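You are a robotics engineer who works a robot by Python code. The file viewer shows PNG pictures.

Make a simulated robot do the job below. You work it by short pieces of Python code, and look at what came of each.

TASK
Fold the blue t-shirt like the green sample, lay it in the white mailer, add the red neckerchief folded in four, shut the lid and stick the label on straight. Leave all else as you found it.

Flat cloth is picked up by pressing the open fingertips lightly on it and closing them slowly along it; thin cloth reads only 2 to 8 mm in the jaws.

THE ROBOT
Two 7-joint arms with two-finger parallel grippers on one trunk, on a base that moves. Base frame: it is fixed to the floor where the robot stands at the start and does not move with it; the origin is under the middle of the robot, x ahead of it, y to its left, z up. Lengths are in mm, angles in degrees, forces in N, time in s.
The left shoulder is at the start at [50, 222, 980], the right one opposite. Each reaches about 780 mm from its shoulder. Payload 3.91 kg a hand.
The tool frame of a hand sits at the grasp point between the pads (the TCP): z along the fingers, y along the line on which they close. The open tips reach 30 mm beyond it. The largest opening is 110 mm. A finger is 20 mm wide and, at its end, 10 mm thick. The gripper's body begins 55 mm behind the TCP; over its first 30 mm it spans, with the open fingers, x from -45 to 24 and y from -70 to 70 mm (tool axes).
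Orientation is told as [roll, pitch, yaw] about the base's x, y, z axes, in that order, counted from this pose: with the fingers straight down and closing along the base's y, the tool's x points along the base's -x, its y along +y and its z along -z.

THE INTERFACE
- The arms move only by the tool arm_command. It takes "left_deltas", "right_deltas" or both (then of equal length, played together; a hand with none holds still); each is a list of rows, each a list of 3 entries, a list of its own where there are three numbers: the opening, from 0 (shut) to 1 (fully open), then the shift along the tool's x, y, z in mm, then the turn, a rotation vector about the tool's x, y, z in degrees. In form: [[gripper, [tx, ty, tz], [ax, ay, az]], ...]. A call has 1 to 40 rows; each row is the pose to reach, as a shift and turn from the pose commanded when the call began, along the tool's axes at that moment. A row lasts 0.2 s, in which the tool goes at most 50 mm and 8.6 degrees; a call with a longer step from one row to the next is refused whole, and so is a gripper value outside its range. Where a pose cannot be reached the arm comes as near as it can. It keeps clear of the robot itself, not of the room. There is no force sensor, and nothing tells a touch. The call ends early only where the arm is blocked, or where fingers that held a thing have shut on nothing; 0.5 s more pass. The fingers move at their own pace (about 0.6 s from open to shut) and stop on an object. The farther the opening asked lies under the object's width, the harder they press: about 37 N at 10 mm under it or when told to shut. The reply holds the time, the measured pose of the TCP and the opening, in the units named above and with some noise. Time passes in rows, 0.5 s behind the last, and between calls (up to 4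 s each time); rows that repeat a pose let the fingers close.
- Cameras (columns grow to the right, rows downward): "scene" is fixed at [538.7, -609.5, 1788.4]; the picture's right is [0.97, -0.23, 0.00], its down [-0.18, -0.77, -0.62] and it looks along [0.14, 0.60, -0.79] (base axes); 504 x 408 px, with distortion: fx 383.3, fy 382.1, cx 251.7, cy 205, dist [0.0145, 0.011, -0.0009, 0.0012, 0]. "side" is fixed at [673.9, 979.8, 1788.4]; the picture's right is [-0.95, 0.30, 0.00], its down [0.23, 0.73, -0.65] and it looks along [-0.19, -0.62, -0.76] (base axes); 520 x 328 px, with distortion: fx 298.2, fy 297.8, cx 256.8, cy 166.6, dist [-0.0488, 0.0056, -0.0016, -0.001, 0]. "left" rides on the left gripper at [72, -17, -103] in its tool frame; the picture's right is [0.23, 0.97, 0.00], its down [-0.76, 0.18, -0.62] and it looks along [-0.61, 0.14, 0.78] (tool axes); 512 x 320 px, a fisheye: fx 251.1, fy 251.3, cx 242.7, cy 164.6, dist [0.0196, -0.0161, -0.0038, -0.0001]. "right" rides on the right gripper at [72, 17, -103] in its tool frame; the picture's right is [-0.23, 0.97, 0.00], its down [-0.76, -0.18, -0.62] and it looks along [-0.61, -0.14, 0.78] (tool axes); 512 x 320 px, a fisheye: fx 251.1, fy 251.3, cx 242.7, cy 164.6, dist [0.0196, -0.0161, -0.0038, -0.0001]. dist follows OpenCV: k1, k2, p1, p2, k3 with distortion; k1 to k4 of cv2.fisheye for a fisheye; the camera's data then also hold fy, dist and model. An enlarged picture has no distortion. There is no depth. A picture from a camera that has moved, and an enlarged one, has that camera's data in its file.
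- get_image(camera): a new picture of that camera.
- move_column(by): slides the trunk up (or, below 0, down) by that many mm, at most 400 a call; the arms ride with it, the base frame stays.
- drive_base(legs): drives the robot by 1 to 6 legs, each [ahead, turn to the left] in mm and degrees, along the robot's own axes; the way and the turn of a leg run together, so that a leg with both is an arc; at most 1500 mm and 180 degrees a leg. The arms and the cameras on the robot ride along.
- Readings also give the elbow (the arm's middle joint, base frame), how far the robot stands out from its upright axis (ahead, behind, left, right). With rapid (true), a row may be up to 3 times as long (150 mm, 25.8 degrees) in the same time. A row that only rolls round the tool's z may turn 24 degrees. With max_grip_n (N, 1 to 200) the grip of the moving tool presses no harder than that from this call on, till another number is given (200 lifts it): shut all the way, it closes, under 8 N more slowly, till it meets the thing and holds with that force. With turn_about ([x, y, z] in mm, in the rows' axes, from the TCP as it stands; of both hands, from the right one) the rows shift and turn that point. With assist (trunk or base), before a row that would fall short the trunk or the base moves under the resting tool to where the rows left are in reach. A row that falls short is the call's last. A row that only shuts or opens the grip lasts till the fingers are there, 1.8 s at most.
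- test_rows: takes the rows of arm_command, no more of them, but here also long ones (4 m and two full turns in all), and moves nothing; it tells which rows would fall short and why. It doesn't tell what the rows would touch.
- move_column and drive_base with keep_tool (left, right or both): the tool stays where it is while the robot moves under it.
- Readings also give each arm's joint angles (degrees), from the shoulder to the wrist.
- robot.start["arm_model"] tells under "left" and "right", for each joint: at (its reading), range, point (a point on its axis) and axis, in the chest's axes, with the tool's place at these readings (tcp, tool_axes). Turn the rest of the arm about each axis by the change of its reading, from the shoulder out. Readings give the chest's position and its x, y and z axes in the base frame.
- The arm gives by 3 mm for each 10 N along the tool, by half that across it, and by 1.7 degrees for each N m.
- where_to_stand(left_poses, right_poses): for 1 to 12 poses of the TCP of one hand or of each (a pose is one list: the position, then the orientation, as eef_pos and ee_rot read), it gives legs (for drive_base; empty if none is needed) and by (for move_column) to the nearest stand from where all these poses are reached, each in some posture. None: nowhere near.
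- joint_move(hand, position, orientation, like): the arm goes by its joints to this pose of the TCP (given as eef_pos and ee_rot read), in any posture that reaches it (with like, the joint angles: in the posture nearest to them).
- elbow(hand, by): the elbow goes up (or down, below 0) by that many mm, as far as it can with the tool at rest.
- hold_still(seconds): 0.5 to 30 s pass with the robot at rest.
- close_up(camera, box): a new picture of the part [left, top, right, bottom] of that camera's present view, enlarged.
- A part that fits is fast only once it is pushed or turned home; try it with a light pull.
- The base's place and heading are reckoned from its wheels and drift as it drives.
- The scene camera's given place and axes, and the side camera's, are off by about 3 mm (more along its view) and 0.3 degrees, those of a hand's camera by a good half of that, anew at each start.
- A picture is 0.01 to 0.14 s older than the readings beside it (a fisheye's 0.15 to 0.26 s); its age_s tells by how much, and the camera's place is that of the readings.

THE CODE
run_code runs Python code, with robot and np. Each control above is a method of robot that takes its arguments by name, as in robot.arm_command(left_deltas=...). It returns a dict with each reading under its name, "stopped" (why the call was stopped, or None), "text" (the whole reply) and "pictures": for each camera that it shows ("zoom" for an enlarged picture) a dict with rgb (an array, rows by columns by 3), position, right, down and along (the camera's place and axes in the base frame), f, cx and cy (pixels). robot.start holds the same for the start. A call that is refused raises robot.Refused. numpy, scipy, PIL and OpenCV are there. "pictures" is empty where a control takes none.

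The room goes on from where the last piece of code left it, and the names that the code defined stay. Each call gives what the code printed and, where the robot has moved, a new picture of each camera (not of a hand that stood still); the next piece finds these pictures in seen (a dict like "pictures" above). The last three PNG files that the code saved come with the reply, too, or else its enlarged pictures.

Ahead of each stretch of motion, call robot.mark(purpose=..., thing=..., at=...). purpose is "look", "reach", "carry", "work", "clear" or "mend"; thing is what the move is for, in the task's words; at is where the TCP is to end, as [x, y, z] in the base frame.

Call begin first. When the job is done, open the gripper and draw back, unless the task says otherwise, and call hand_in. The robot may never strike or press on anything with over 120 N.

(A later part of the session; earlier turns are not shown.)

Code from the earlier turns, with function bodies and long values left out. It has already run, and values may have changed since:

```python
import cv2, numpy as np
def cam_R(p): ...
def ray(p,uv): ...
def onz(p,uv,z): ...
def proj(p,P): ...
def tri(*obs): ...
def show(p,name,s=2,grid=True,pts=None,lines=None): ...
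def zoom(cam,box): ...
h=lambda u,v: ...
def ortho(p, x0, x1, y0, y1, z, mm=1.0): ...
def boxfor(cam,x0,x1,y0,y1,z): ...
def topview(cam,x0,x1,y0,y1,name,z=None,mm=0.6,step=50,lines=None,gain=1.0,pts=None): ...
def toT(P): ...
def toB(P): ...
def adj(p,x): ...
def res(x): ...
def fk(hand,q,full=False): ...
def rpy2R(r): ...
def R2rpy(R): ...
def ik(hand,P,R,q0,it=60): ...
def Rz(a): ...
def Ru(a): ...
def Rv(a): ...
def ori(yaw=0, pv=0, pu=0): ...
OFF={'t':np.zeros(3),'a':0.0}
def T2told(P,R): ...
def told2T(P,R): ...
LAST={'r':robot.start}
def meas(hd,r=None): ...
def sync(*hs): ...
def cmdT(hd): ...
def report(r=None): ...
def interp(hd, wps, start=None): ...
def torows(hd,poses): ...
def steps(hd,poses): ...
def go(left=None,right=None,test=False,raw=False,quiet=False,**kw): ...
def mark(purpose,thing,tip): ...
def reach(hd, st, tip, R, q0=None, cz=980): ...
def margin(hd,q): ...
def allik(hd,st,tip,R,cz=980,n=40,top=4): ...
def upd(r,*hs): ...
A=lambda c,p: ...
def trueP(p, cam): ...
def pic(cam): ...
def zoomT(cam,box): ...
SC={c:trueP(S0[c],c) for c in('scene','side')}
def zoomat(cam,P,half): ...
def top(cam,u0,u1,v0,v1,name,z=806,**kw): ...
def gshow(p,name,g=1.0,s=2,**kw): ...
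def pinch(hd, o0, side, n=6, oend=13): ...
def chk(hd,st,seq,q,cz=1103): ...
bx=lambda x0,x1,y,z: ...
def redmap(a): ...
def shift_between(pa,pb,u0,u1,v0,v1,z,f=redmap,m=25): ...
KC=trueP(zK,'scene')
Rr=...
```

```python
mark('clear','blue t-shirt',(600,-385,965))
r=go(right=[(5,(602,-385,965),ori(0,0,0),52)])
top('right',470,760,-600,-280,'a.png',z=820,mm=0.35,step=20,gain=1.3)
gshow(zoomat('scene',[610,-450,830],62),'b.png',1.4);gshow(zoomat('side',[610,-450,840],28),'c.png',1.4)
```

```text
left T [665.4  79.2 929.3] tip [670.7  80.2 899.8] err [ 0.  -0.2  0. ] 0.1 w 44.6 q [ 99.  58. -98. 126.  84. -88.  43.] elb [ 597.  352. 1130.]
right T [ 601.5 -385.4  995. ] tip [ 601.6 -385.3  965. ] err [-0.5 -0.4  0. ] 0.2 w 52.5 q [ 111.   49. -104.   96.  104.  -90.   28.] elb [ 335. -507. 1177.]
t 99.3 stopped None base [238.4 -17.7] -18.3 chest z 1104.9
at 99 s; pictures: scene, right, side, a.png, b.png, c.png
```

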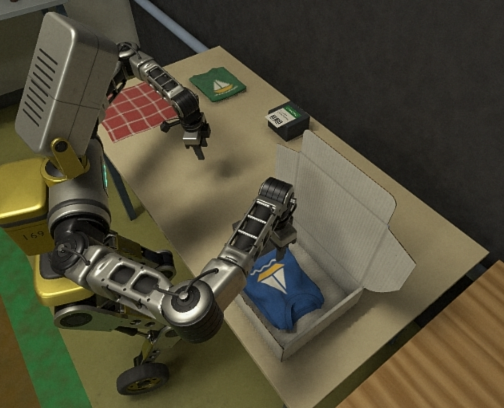

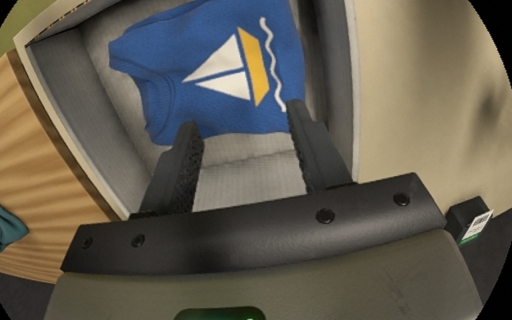

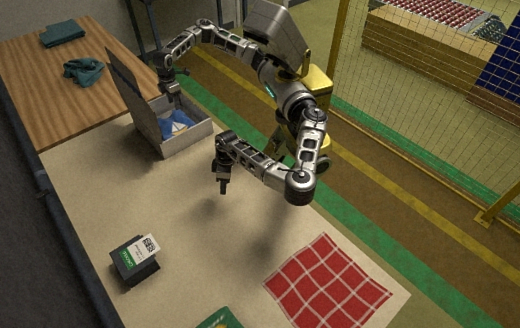

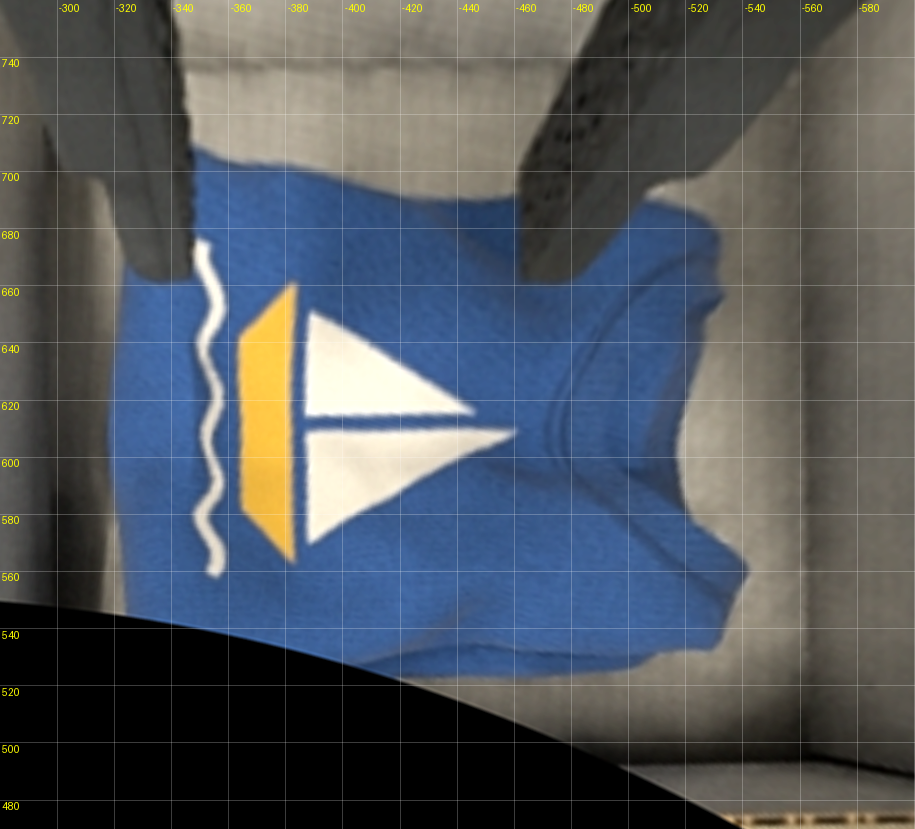

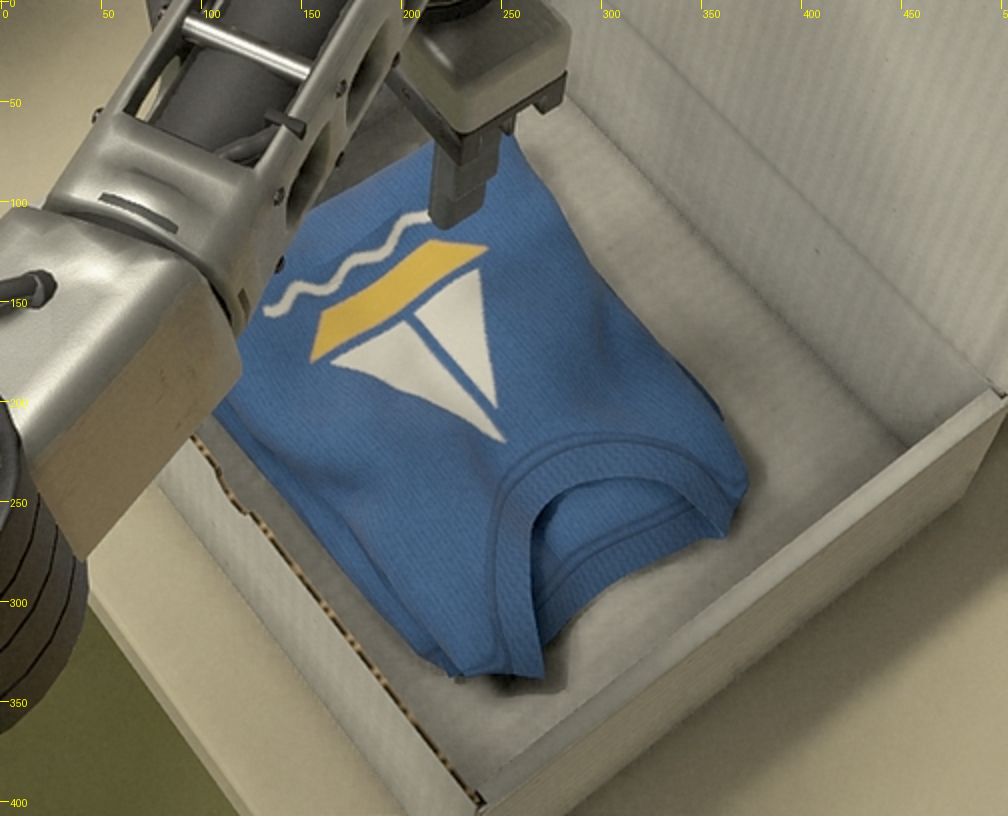

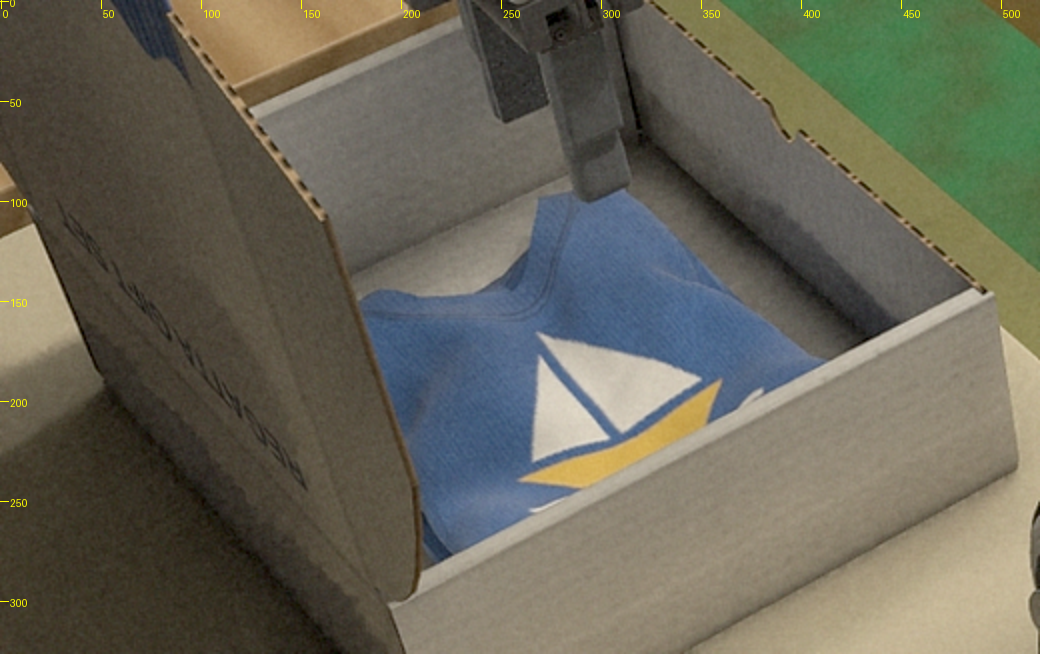

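```python
pc_=zoomat('scene',[610,-450,830],62);ps_=zoomat('side',[610,-450,840],28)
for n,a,b in[('sail tip',(506,443),(537,333)),('sail2 tip',(497,408),(541,355)),('sail corner',(331,362),(701,379)),('hull near',(310,362),(722,379)),('hull far',(487,247),(518,480)),('sail2 corner',(479,270),(532,462)),('collar near',(543,678),(539,197))]:
    print(n,*tri((pc_,h(*a)),(ps_,h(*b))))
pr_=zoomat('right',[600,-500,820],70);gshow(pr_,'a.png',1.6)
gshow(zoomat('scene',[600,-510,825],30),'b.png',1.6)
```

```text
sail tip [ 600.5 -460.8  828.8] [0.2, 0.2]
sail2 tip [ 606.8 -446.8  829.8] [0.1, 0.1]
sail corner [ 564.  -390.1  830.7] [0.2, 0.2]
hull near [ 557.2 -384.8  830.3] [0.4, 0.4]
hull far [ 651.5 -386.   830.1] [0.4, 0.4]
sail2 corner [ 641.8 -392.4  829.4] [0.2, 0.2]
collar near [ 552.2 -544.   824.1] [0.9, 0.9]
at 99 s; pictures: a.png, b.png
```

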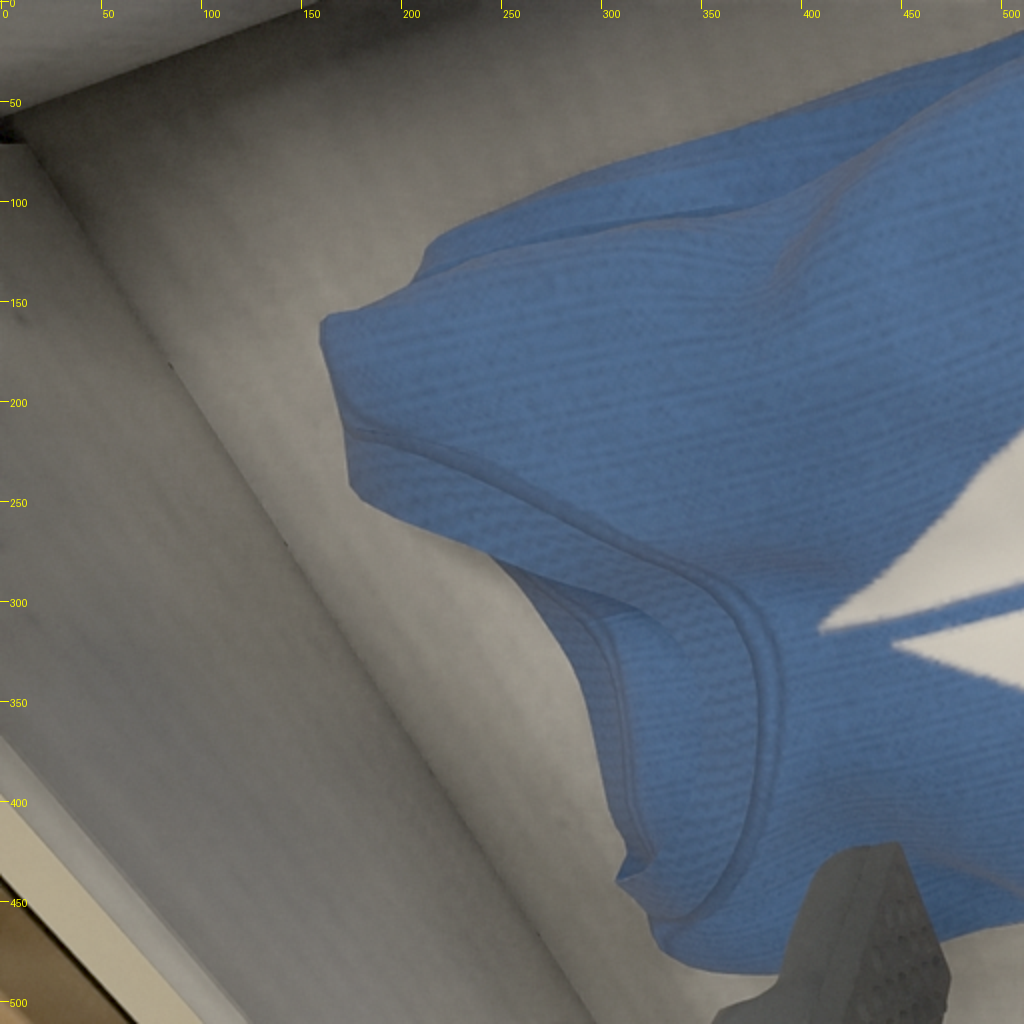

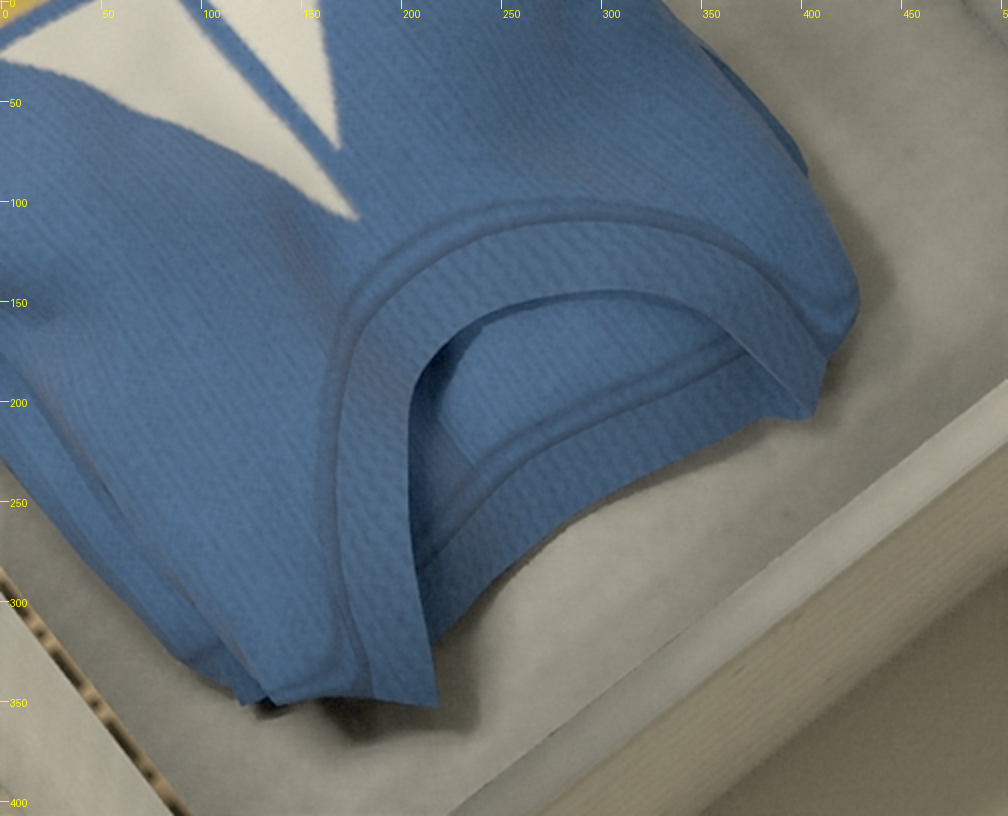

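```python
print('fence',onz(SC['side'],[(487,218),(420,170)],0))
print('sign base',onz(KC,[h(591,82),h(736,202),h(822,161)],803))
pk=zoomat('scene',[820,660,840],25)
b=onz(KC,[h(760,182)],810)[0];d=ray(KC,h(777,84))[0];o=KC['position'];print('plate',b,o+d*(b[1]-o[1])/d[1])
top('scene',420,880,340,780,'a.png',z=803,mm=0.5,step=20,gain=1.3)
st=(225,280,20)
ql=LAST['r']['left_joint angles'];qr=LAST['r']['right_joint angles']
ql=chk('left',st,[((492,427,802),ori(0)),((480,280,870),ori(0)),((480,473,815),ori(0,0,-10)),((480,520,812),ori(0,0,10)),((735,492,802),ori(-90,0,-12)),((500,492,815),ori(-90,8,-12)),((460,492,815),ori(-90,-8,-12))],ql)
qr=chk('right',st,[((750,421,802),ori(0)),((738,280,870),ori(0)),((738,473,815),ori(0,0,0)),((738,520,812),ori(0,0,12)),((735,382,802),ori(90,0,12)),((500,382,815),ori(90,8,12)),((460,382,815),ori(90,-8,12)),((575,437,802),ori(90))],qr)
```

```text
fence [[-916.1  903.5    0. ]
 [-945.8  349.9    0. ]]
sign base [[785.4 731.1 803. ]
 [795.6 601.8 803. ]
 [844.2 606.6 803. ]]
plate [808.4 599.4 810. ] [826.1 599.4 855.2]
left (492, 427, 802) [  84.   25. -101.  123.   78.  -81.   79.] 0.1 [ 418.  702. 1070.]
left (480, 280, 870) [ 89.  -4. -92. 111.  88. -89.  95.] 0.0 [ 488.  569. 1098.]
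left (480, 473, 815) [ 81.  44. -96. 128.  81. -75.  64.] 0.0 [ 343.  763. 1065.]
left (480, 520, 812) [  86.   37. -102.  128.   75.  -90.   72.] 0.3 [ 373.  745. 1081.]
left (735, 492, 802) [ 82.   8. -93.  51.  97. -77. -69.] 0.1 [ 464.  629. 1059.]
left (500, 492, 815) [ 83.  50. -99. 130.  75. -67. -27.] 0.0 [ 316.  777. 1074.]
left (460, 492, 815) [  84.   47. -100.  125.   92.  -75.  -34.] 0.0 [ 330.  772. 1079.]
right (750, 421, 802) [  90.    9. -108.   60.   99.  -75.   70.] 0.1 [ 636.  166. 1096.]
right (738, 280, 870) [ 102.   37. -109.   92.   99.  -78.   73.] 0.0 [ 634.   17. 1147.]
right (738, 473, 815) [  90.   -2. -107.   48.  101.  -77.   69.] 0.0 [ 617.  218. 1094.]
right (738, 520, 812) [  87.   -2. -103.   47.  102.  -67.   67.] 0.1 [ 616.  219. 1083.]
right (735, 382, 802) [  89.   27. -104.   82.   94.  -63.  -16.] 0.0 [ 646.   72. 1092.]
right (500, 382, 815) [  93.   17. -110.  129.   65.  -71.   49.] 0.0 [ 644.  123. 1113.]
right (460, 382, 815) [  90.   21. -107.  127.   79.  -62.   37.] 0.2 [ 646.  103. 1097.]
right (575, 437, 802) [  93.    8. -108.   95.   91.  -72.   17.] 0.1 [ 635.  169. 1110.]
at 99 s; pictures: a.png
```

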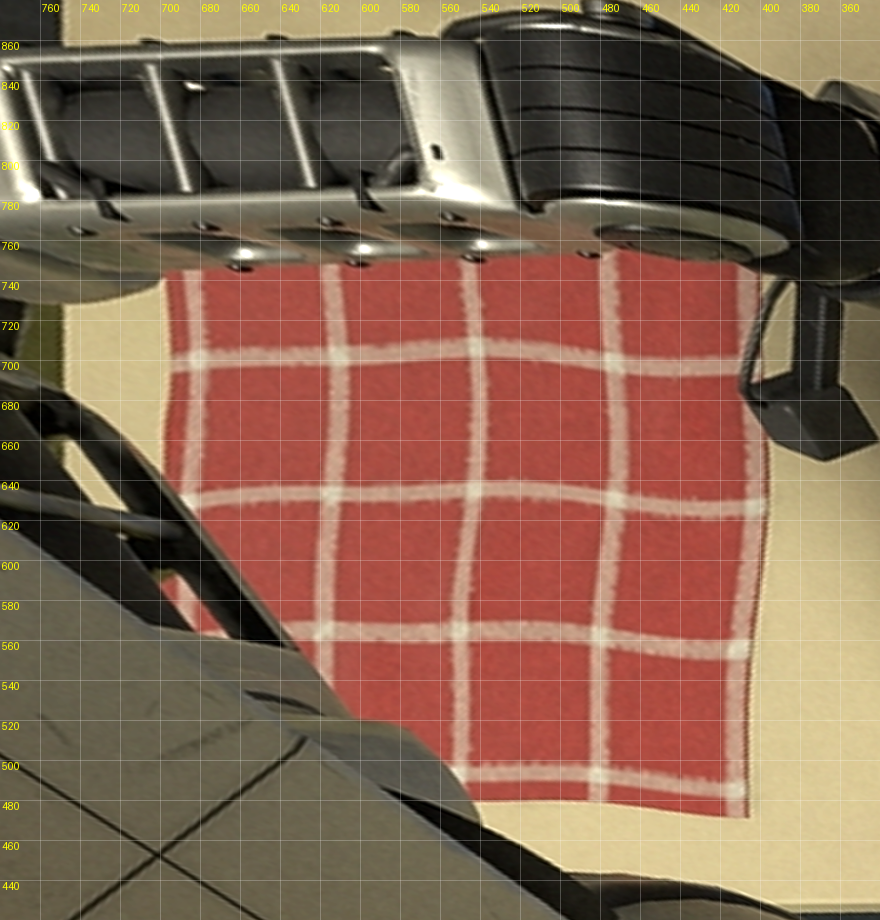

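```python
mark('reach','red neckerchief',(492,427,890))
r=go(left=[(5,(575,-20,890),ori(-38),40)],right=[(5,(560,-285,945),ori(-38),40)])
upd(robot.drive_base(legs=[[0,110],[294,0],[0,-72]]));report()
pL=pic('left');pR=pic('right')
top(pL,420,800,340,760,'a.png',z=803,mm=0.6,step=20);top(pR,420,800,200,620,'b.png',z=803,mm=0.6,step=20)
```

```text
left T [574.5 -20.1 920.2] tip [574.5 -20.1 890.2] err [-0.5 -0.1  0.2] 0.1 w 41.6 q [ 96.  37. -95. 126.  93. -86.  68.] elb [ 643.  255. 1128.]
right T [ 559.7 -285.2  975.3] tip [ 559.7 -285.4  945.3] err [-0.3 -0.2  0.3] 0.3 w 40.3 q [ 114.   44. -106.  114.  106.  -84.   87.] elb [ 356. -492. 1191.]
t 100.8 stopped None base [238.4 -17.7] -18.3 chest z 1104.5
left T [505.6 486.1 920.3] tip [505.6 486.1 890.3] err [0. 0. 0.] 0.0 w 41.6 q [ 96.  37. -95. 126.  93. -86.  68.] elb [ 396.  744. 1128.]
right T [655.1 266.7 974.7] tip [655.2 266.7 944.7] err [0. 0. 0.] 0.0 w 40.3 q [ 113.   44. -106.  114.  106.  -84.   87.] elb [ 623.  -25. 1190.]
t 110.4 stopped None base [237.4 282.5] 19.3 chest z 1104.6
at 110 s; pictures: scene, right, left, side, a.png, b.png
```

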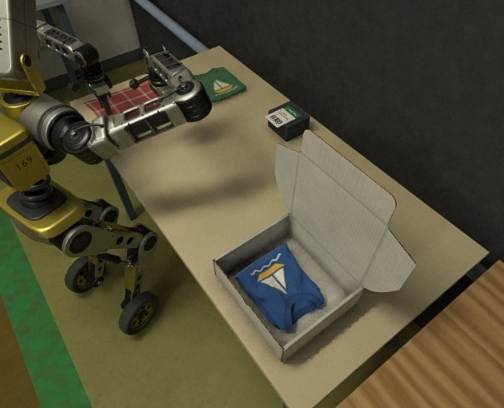

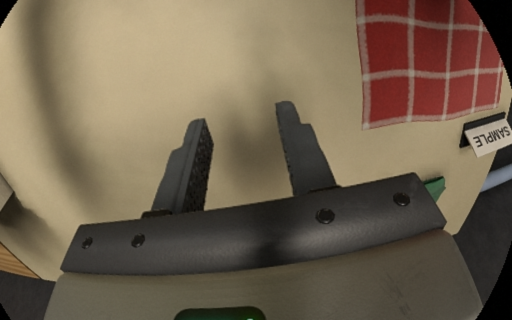

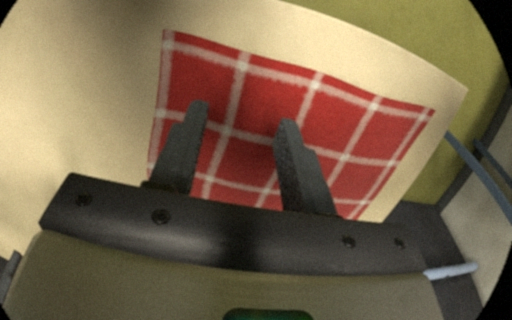

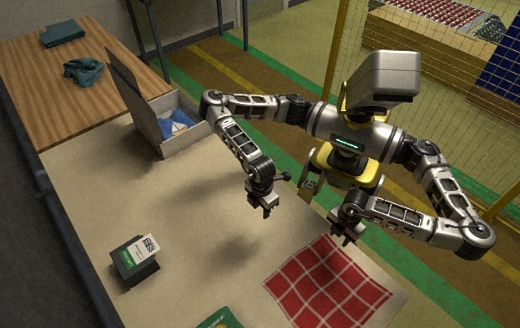

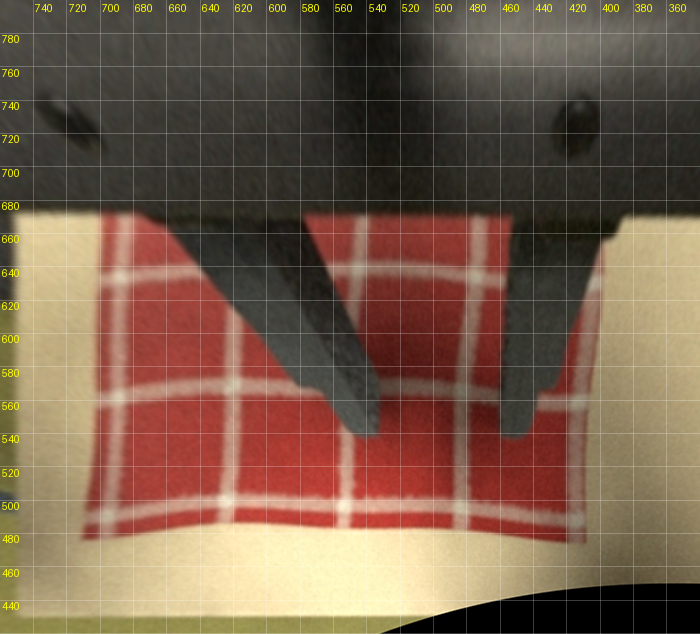

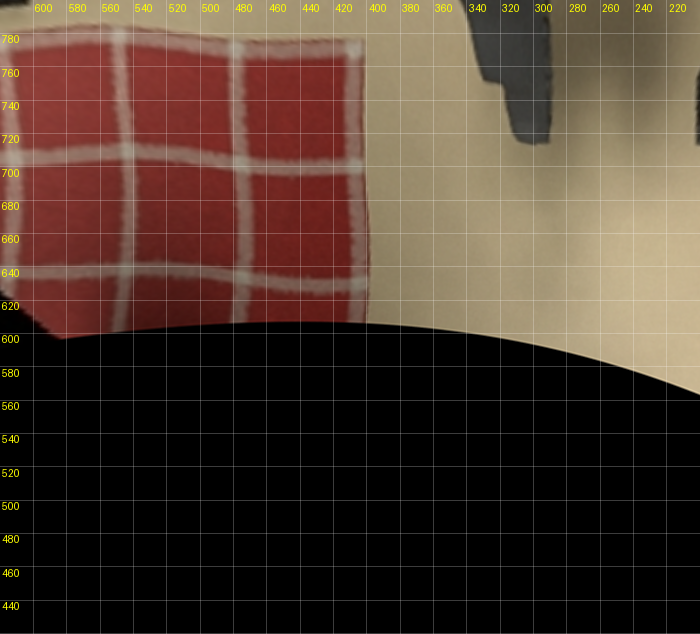

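```python
OFF['t']=OFF['t']+np.array([3.5,3.5,0])
mark('reach','red neckerchief',(489,428,801))
r=go(left=[(6,(489,428,818),ori(0),36),(2,(489,428,800.7),None,36)],right=[(3,(735,395,880),ori(0),36),(3,(754,422,818),ori(0),36),(2,(754,422,800.7),None,36)])
mark('work','red neckerchief',(489,444,801))
r=go(left=pinch('left',36,1),right=pinch('right',36,1),raw=True)
gshow(zoomat('left',[489,444,806],70),'a.png',1.4);gshow(zoomat('right',[754,438,806],70),'b.png',1.4)
```

```text
Traceback (most recent call last):
  File "code52", line 4, in <module>
    r=go(left=[(6,(489,428,818),ori(0),36),(2,(489,428,800.7),None,36)],right=[(3,(735,395,880),ori(0),36),(3,(754,422,818),ori(0),36),(2,(754,422,800.7),None,36)])
  File "code13", line 51, in go
    r=robot.arm_command(**a,**kw);LAST['r']=r
Refused: row 1 steps farther than a row can; nothing moved
at 110 s; pictures: scene, side
```

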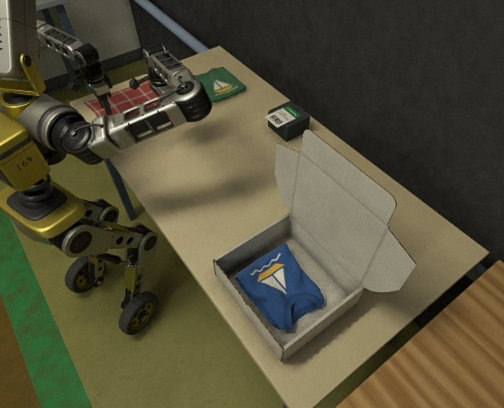

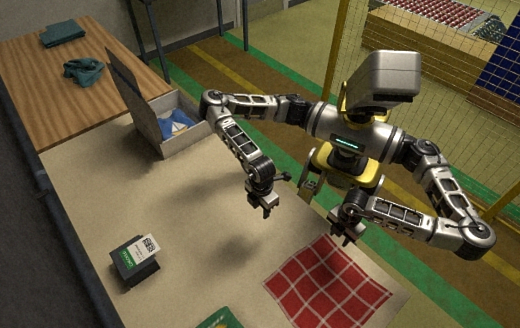

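```python
mark('reach','red neckerchief',(489,428,801))
r=go(left=[(8,(489,428,818),ori(0),36),(2,(489,428,800.7),None,36)],right=[(5,(735,395,880),ori(0),36),(3,(754,422,818),ori(0),36),(2,(754,422,800.7),None,36)])
mark('work','red neckerchief',(489,444,801))
r=go(left=pinch('left',36,1),right=pinch('right',36,1),raw=True)
gshow(zoomat('left',[489,444,806],70),'a.png',1.4);gshow(zoomat('right',[754,438,806],70),'b.png',1.4)
```

```text
left T [488.8 428.  831.3] tip [488.7 428.  801.3] err [-0.2  0.   0.6] 0.1 w 35.5 q [  85.   26. -103.  124.   78.  -80.   80.] elb [ 438.  702. 1076.]
right T [753.8 422.  831.6] tip [753.8 422.1 801.6] err [-0.2  0.   0.9] 0.2 w 37.4 q [  90.    8. -108.   59.   99.  -74.   70.] elb [ 649.  164. 1096.]
t 112.7 stopped None base [237.4 282.5] 19.3 chest z 1104.5
left T [488.7 443.9 831.4] tip [488.9 443.9 801.4] err [-0.3 -0.1  0.7] 0.3 w 1.8 q [  85.   29. -104.  125.   77.  -80.   78.] elb [ 426.  716. 1078.]
right T [753.6 438.1 831.5] tip [753.7 438.2 801.5] err [-0.4  0.1  0.8] 0.3 w 1.9 q [  89.    4. -107.   54.   99.  -75.   69.] elb [ 643.  182. 1092.]
t 114.6 stopped None base [237.4 282.5] 19.3 chest z 1104.4
at 115 s; pictures: scene, right, left, side, a.png, b.png
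```

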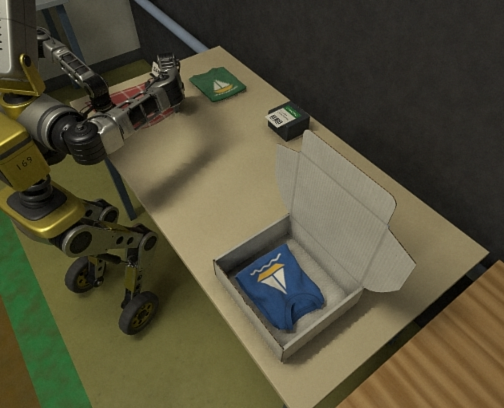

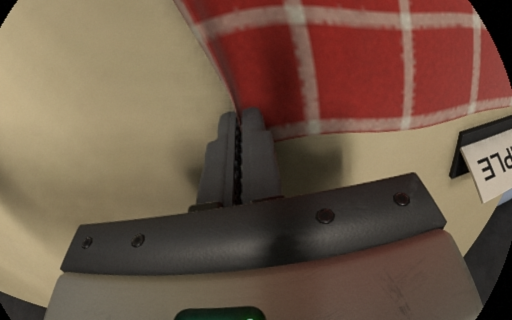

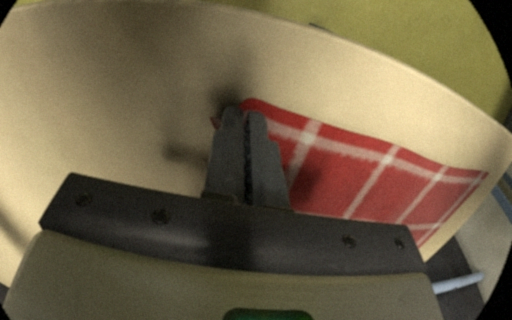

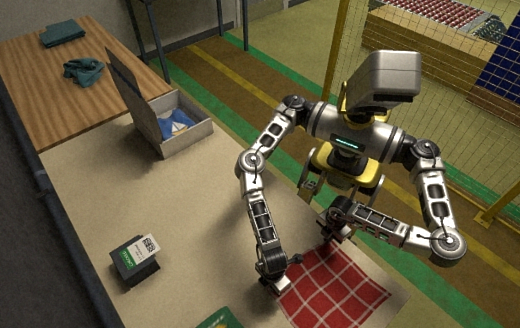

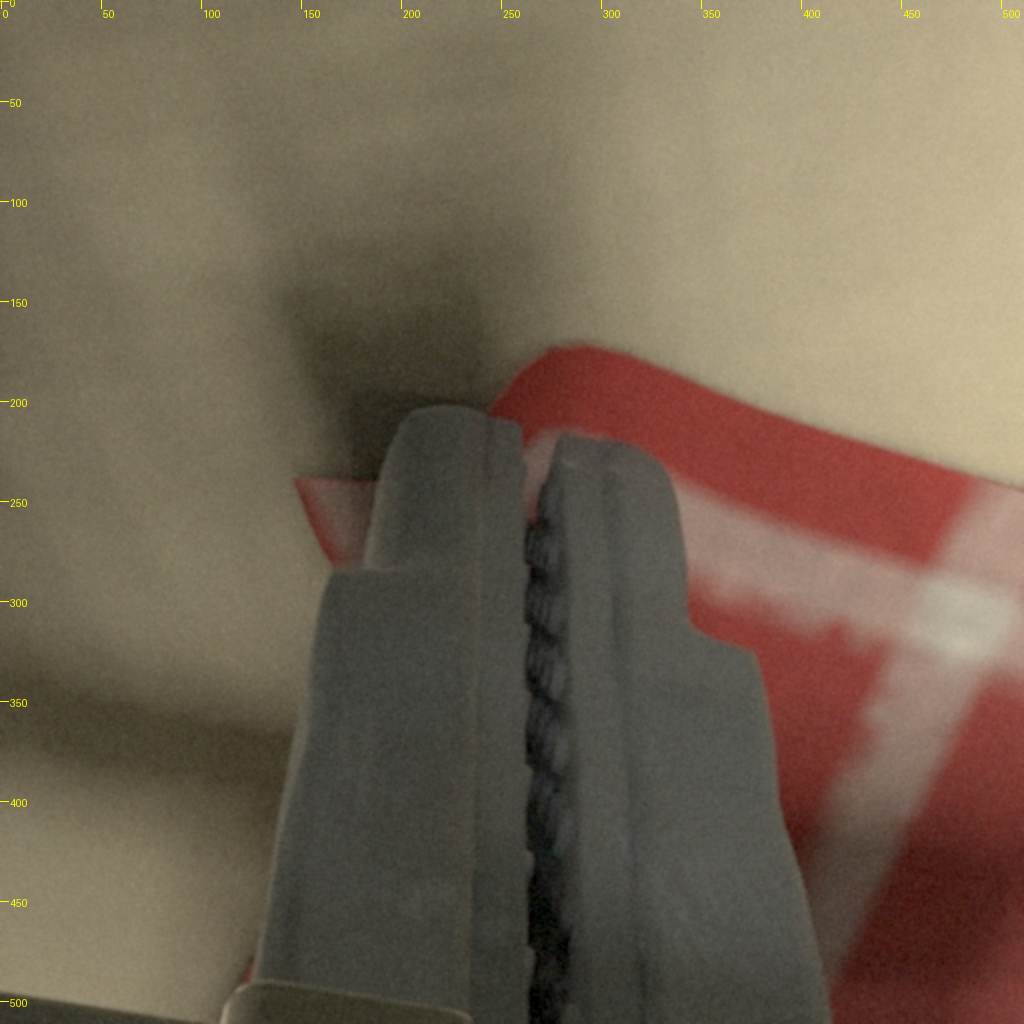

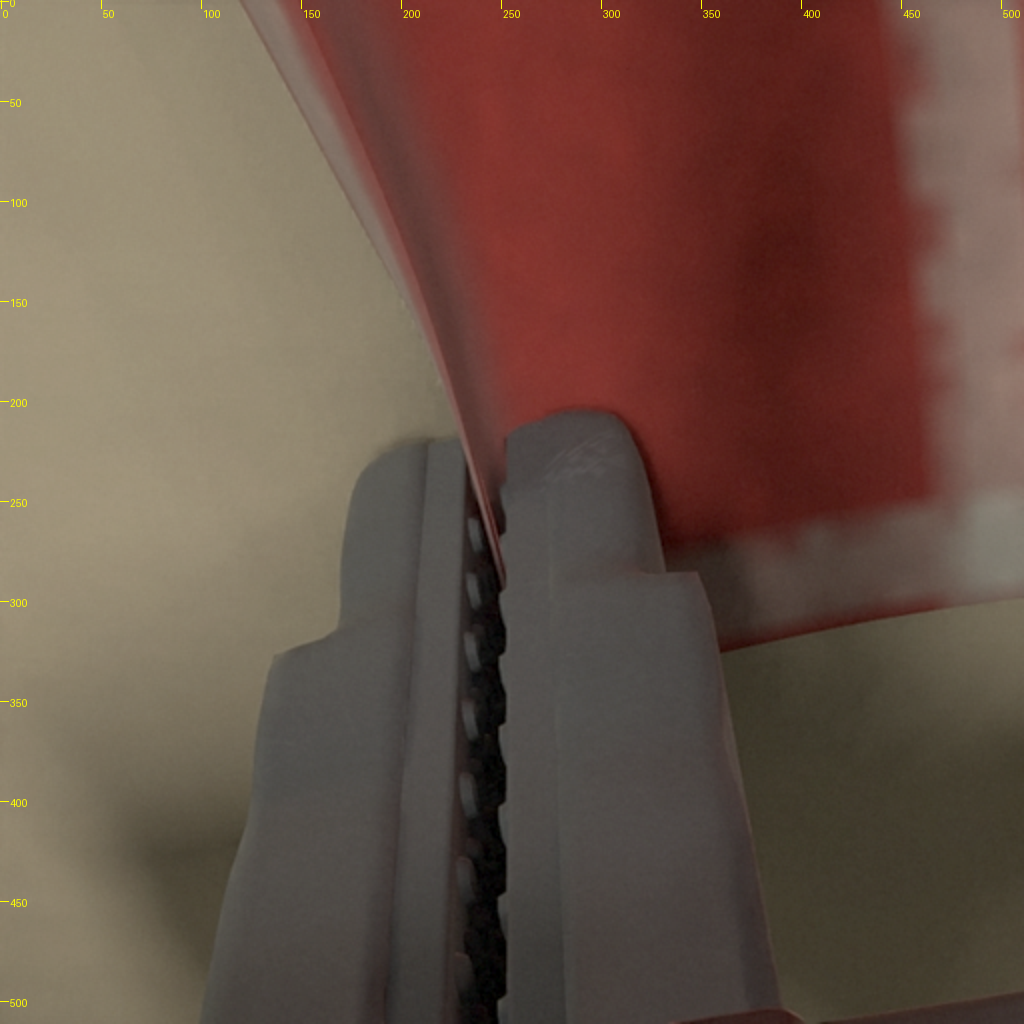

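```python
mark('work','red neckerchief',(478,264,845))
r=go(left=[(2,(488,434,810),None,0),(8,(478,264,842),None,0)],right=[(2,(753,428,810),None,0),(8,(743,259,842),None,0)])
top('side',420,820,220,600,'a.png',z=802,mm=0.5,step=20,gain=1.3);top('scene',420,820,220,600,'b.png',z=802,mm=0.5,step=20,gain=1.3)
```

```text
left T [477.6 264.1 872.6] tip [477.7 264.1 842.6] err [-0.4  0.1  0.6] 0.2 w 1.8 q [ 86.  -7. -96. 110.  85. -86.  98.] elb [ 509.  549. 1084.]
right T [742.5 259.3 872.3] tip [742.5 259.3 842.3] err [-0.5  0.3  0.3] 0.1 w 1.9 q [ 100.   40. -111.   94.   97.  -74.   72.] elb [ 643.   -1. 1137.]
t 117.1 stopped None base [237.4 282.5] 19.3 chest z 1104.3
at 117 s; pictures: scene, right, left, side, a.png, b.png
```

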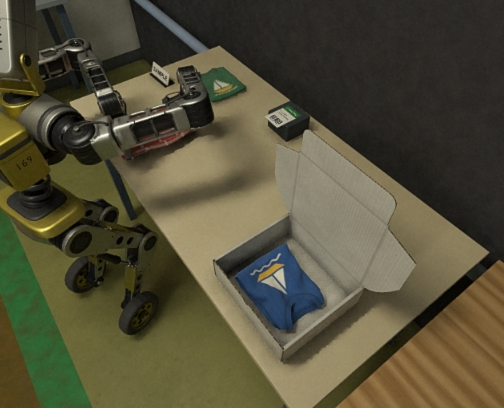

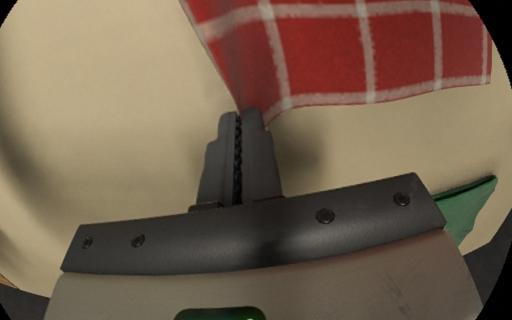

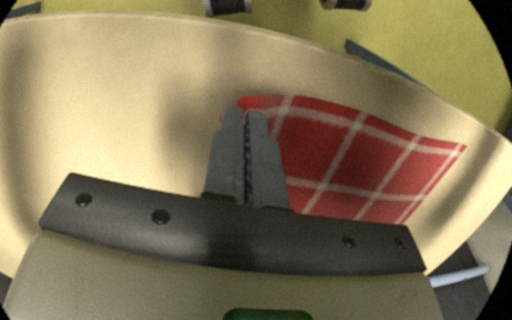

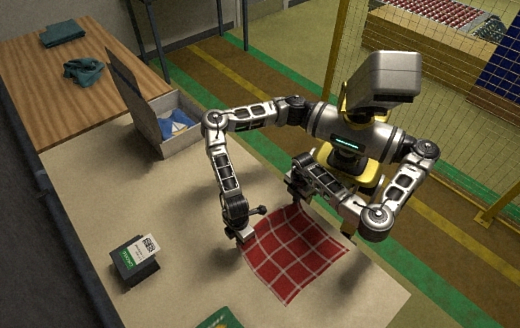

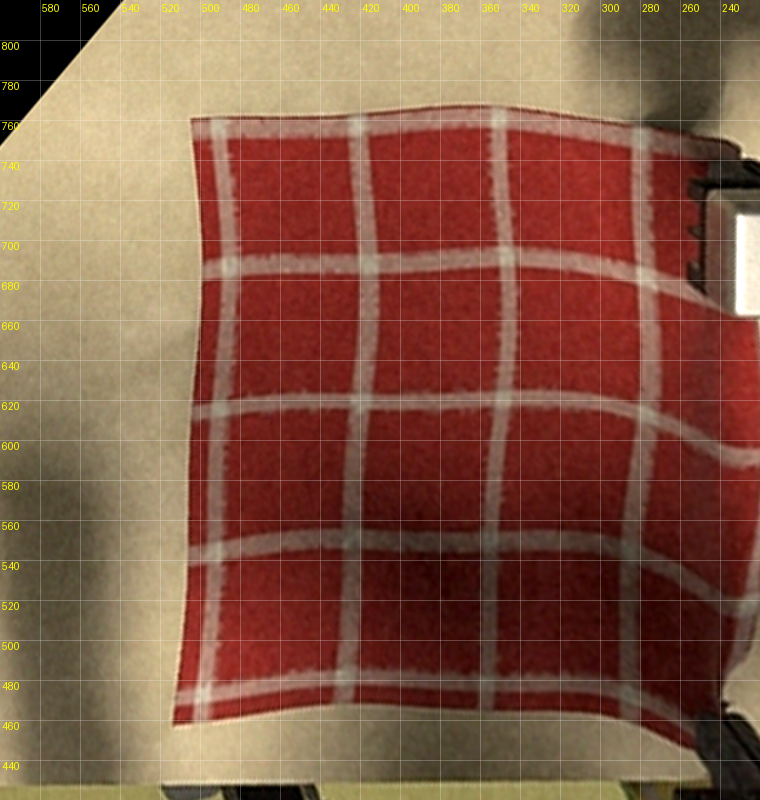

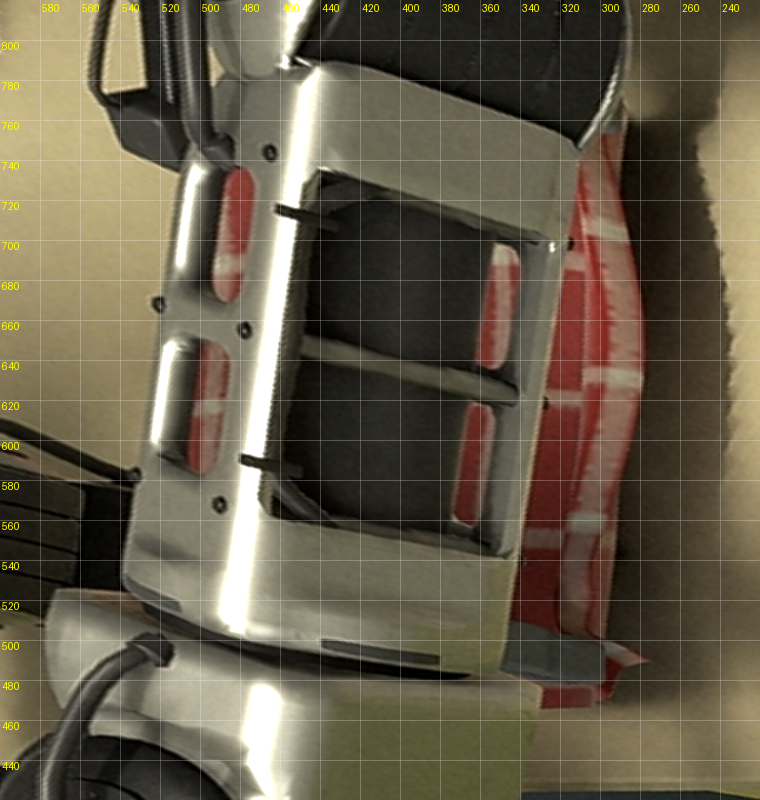

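```python
mark('work','red neckerchief',(477,473,813))
L=[(2,(478,302,886),ori(0),0),(2,(477.5,360,903),ori(0,0,-2),0),(3,(477,430,877),ori(0,0,-6),0),(4,(477,474,813),ori(0,0,-10),0)]
Rr=[(2,(743,296,886),ori(0),0),(2,(743,353,903),ori(0,0,-2),0),(3,(742.5,422,877),ori(0,0,-5),0),(4,(742.5,465,813),ori(0,0,-8),0)]
go(left=L,right=Rr,test=True)
r=go(left=L,right=Rr)
top('side',420,820,300,580,'a.png',z=803,mm=0.5,step=20,gain=1.3);top('right',620,820,320,580,'b.png',z=803,mm=0.35,step=20,gain=1.3);top('left',420,620,320,580,'c.png',z=803,mm=0.35,step=20,gain=1.3)
```

```text
{'left': (np.float64(31.0), np.float64(1.3)), 'right': (np.float64(30.8), np.float64(1.0))} 11
every row is in reach
left T [476.7 479.3 841.8] tip [476.8 474.1 812.3] err [-0.3  0.1 -0.7] 0.2 w 1.8 q [ 78.  45. -95. 130.  79. -76.  65.] elb [ 357.  766. 1058.]
right T [741.8 468.8 842.6] tip [741.9 464.7 812.9] err [-0.7 -0.4 -0.1] 0.2 w 1.9 q [  88.   -9. -109.   37.  101.  -84.   65.] elb [ 612.  246. 1089.]
t 119.8 stopped None base [237.4 282.5] 19.3 chest z 1104.4
at 120 s; pictures: scene, right, left, side, a.png, b.png, c.png
```

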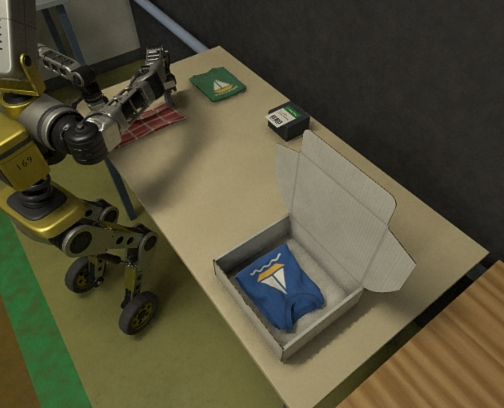

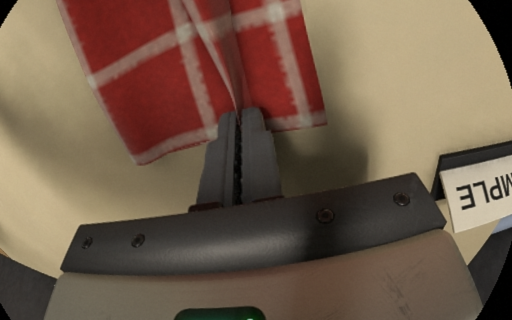

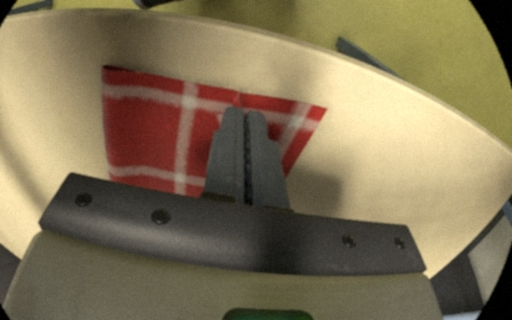

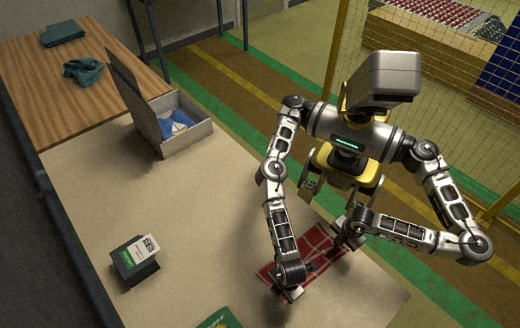

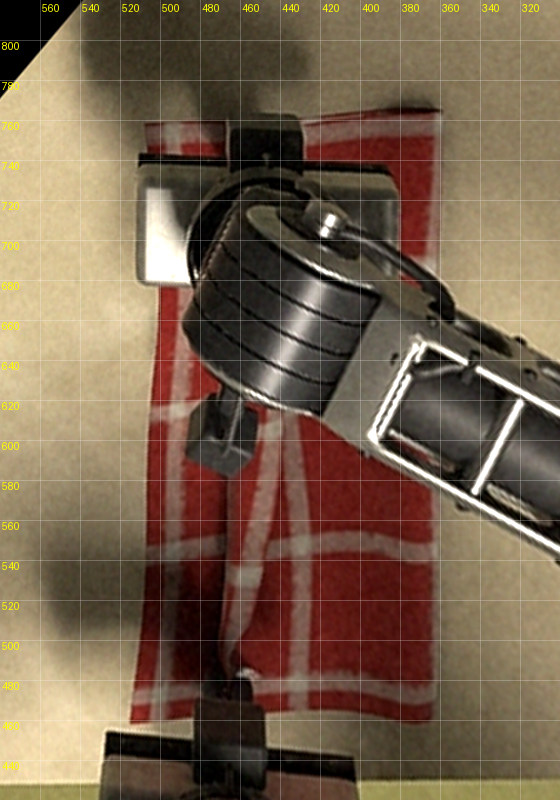

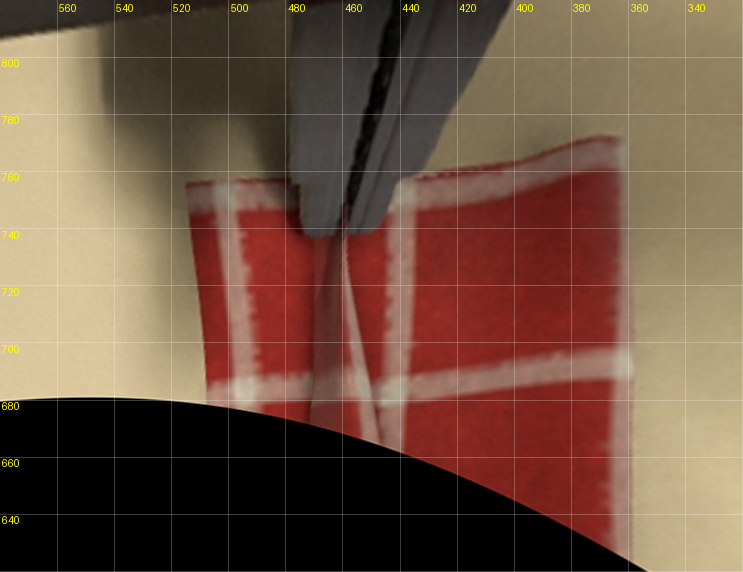

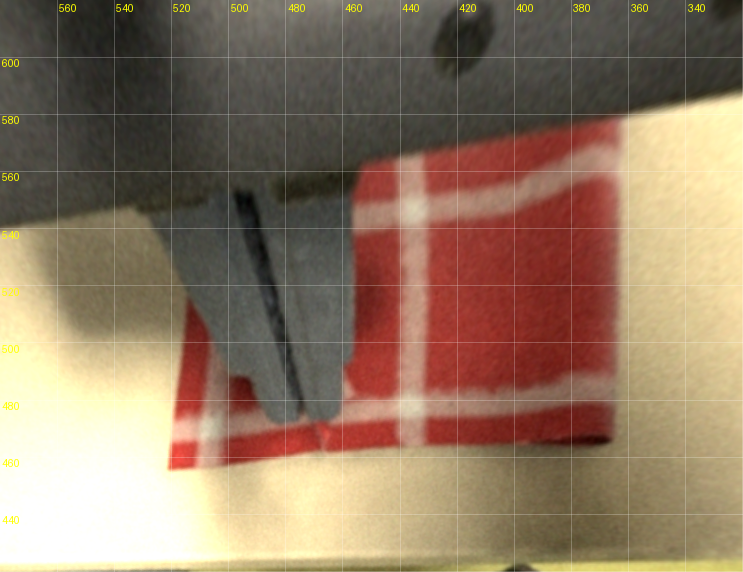

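```python
mark('clear','red neckerchief',(477,530,860))
L=[(2,(477,481,814),ori(0,0,-2),40),(4,(477,535,813),ori(0,0,12),44),(3,(500,545,860),ori(-20,0,5),40)]
Rr=[(2,(742.5,472,814),ori(0,0,0),40),(4,(742,526,813),ori(0,0,14),44),(3,(742,505,860),ori(20,0,14),40)]
go(left=L,right=Rr,test=True)
r=go(left=L,right=Rr)
top('side',420,820,300,580,'a.png',z=803,mm=0.5,step=20,gain=1.3);top('right',560,820,320,580,'b.png',z=803,mm=0.35,step=20,gain=1.3);top('left',420,680,320,580,'c.png',z=803,mm=0.35,step=20,gain=1.3)
```

```text
{'left': (np.float64(25.0), np.float64(7.1)), 'right': (np.float64(25.4), np.float64(6.7))} 9
every row is in reach
left T [499.8 542.4 889.9] tip [499.8 545.  860. ] err [-0.2  0.   0. ] 0.0 w 39.7 q [ 91.  45. -96. 126.  85. -90.  41.] elb [ 361.  767. 1105.]
right T [741.8 497.7 889.5] tip [741.8 504.8 860.4] err [-0.2 -0.   0.4] 0.3 w 39.8 q [  92.    4. -101.   56.  102.  -69.   50.] elb [ 642.  185. 1111.]
t 122.4 stopped None base [237.4 282.5] 19.3 chest z 1103.7
at 122 s; pictures: scene, right, left, side, a.png, b.png, c.png
```

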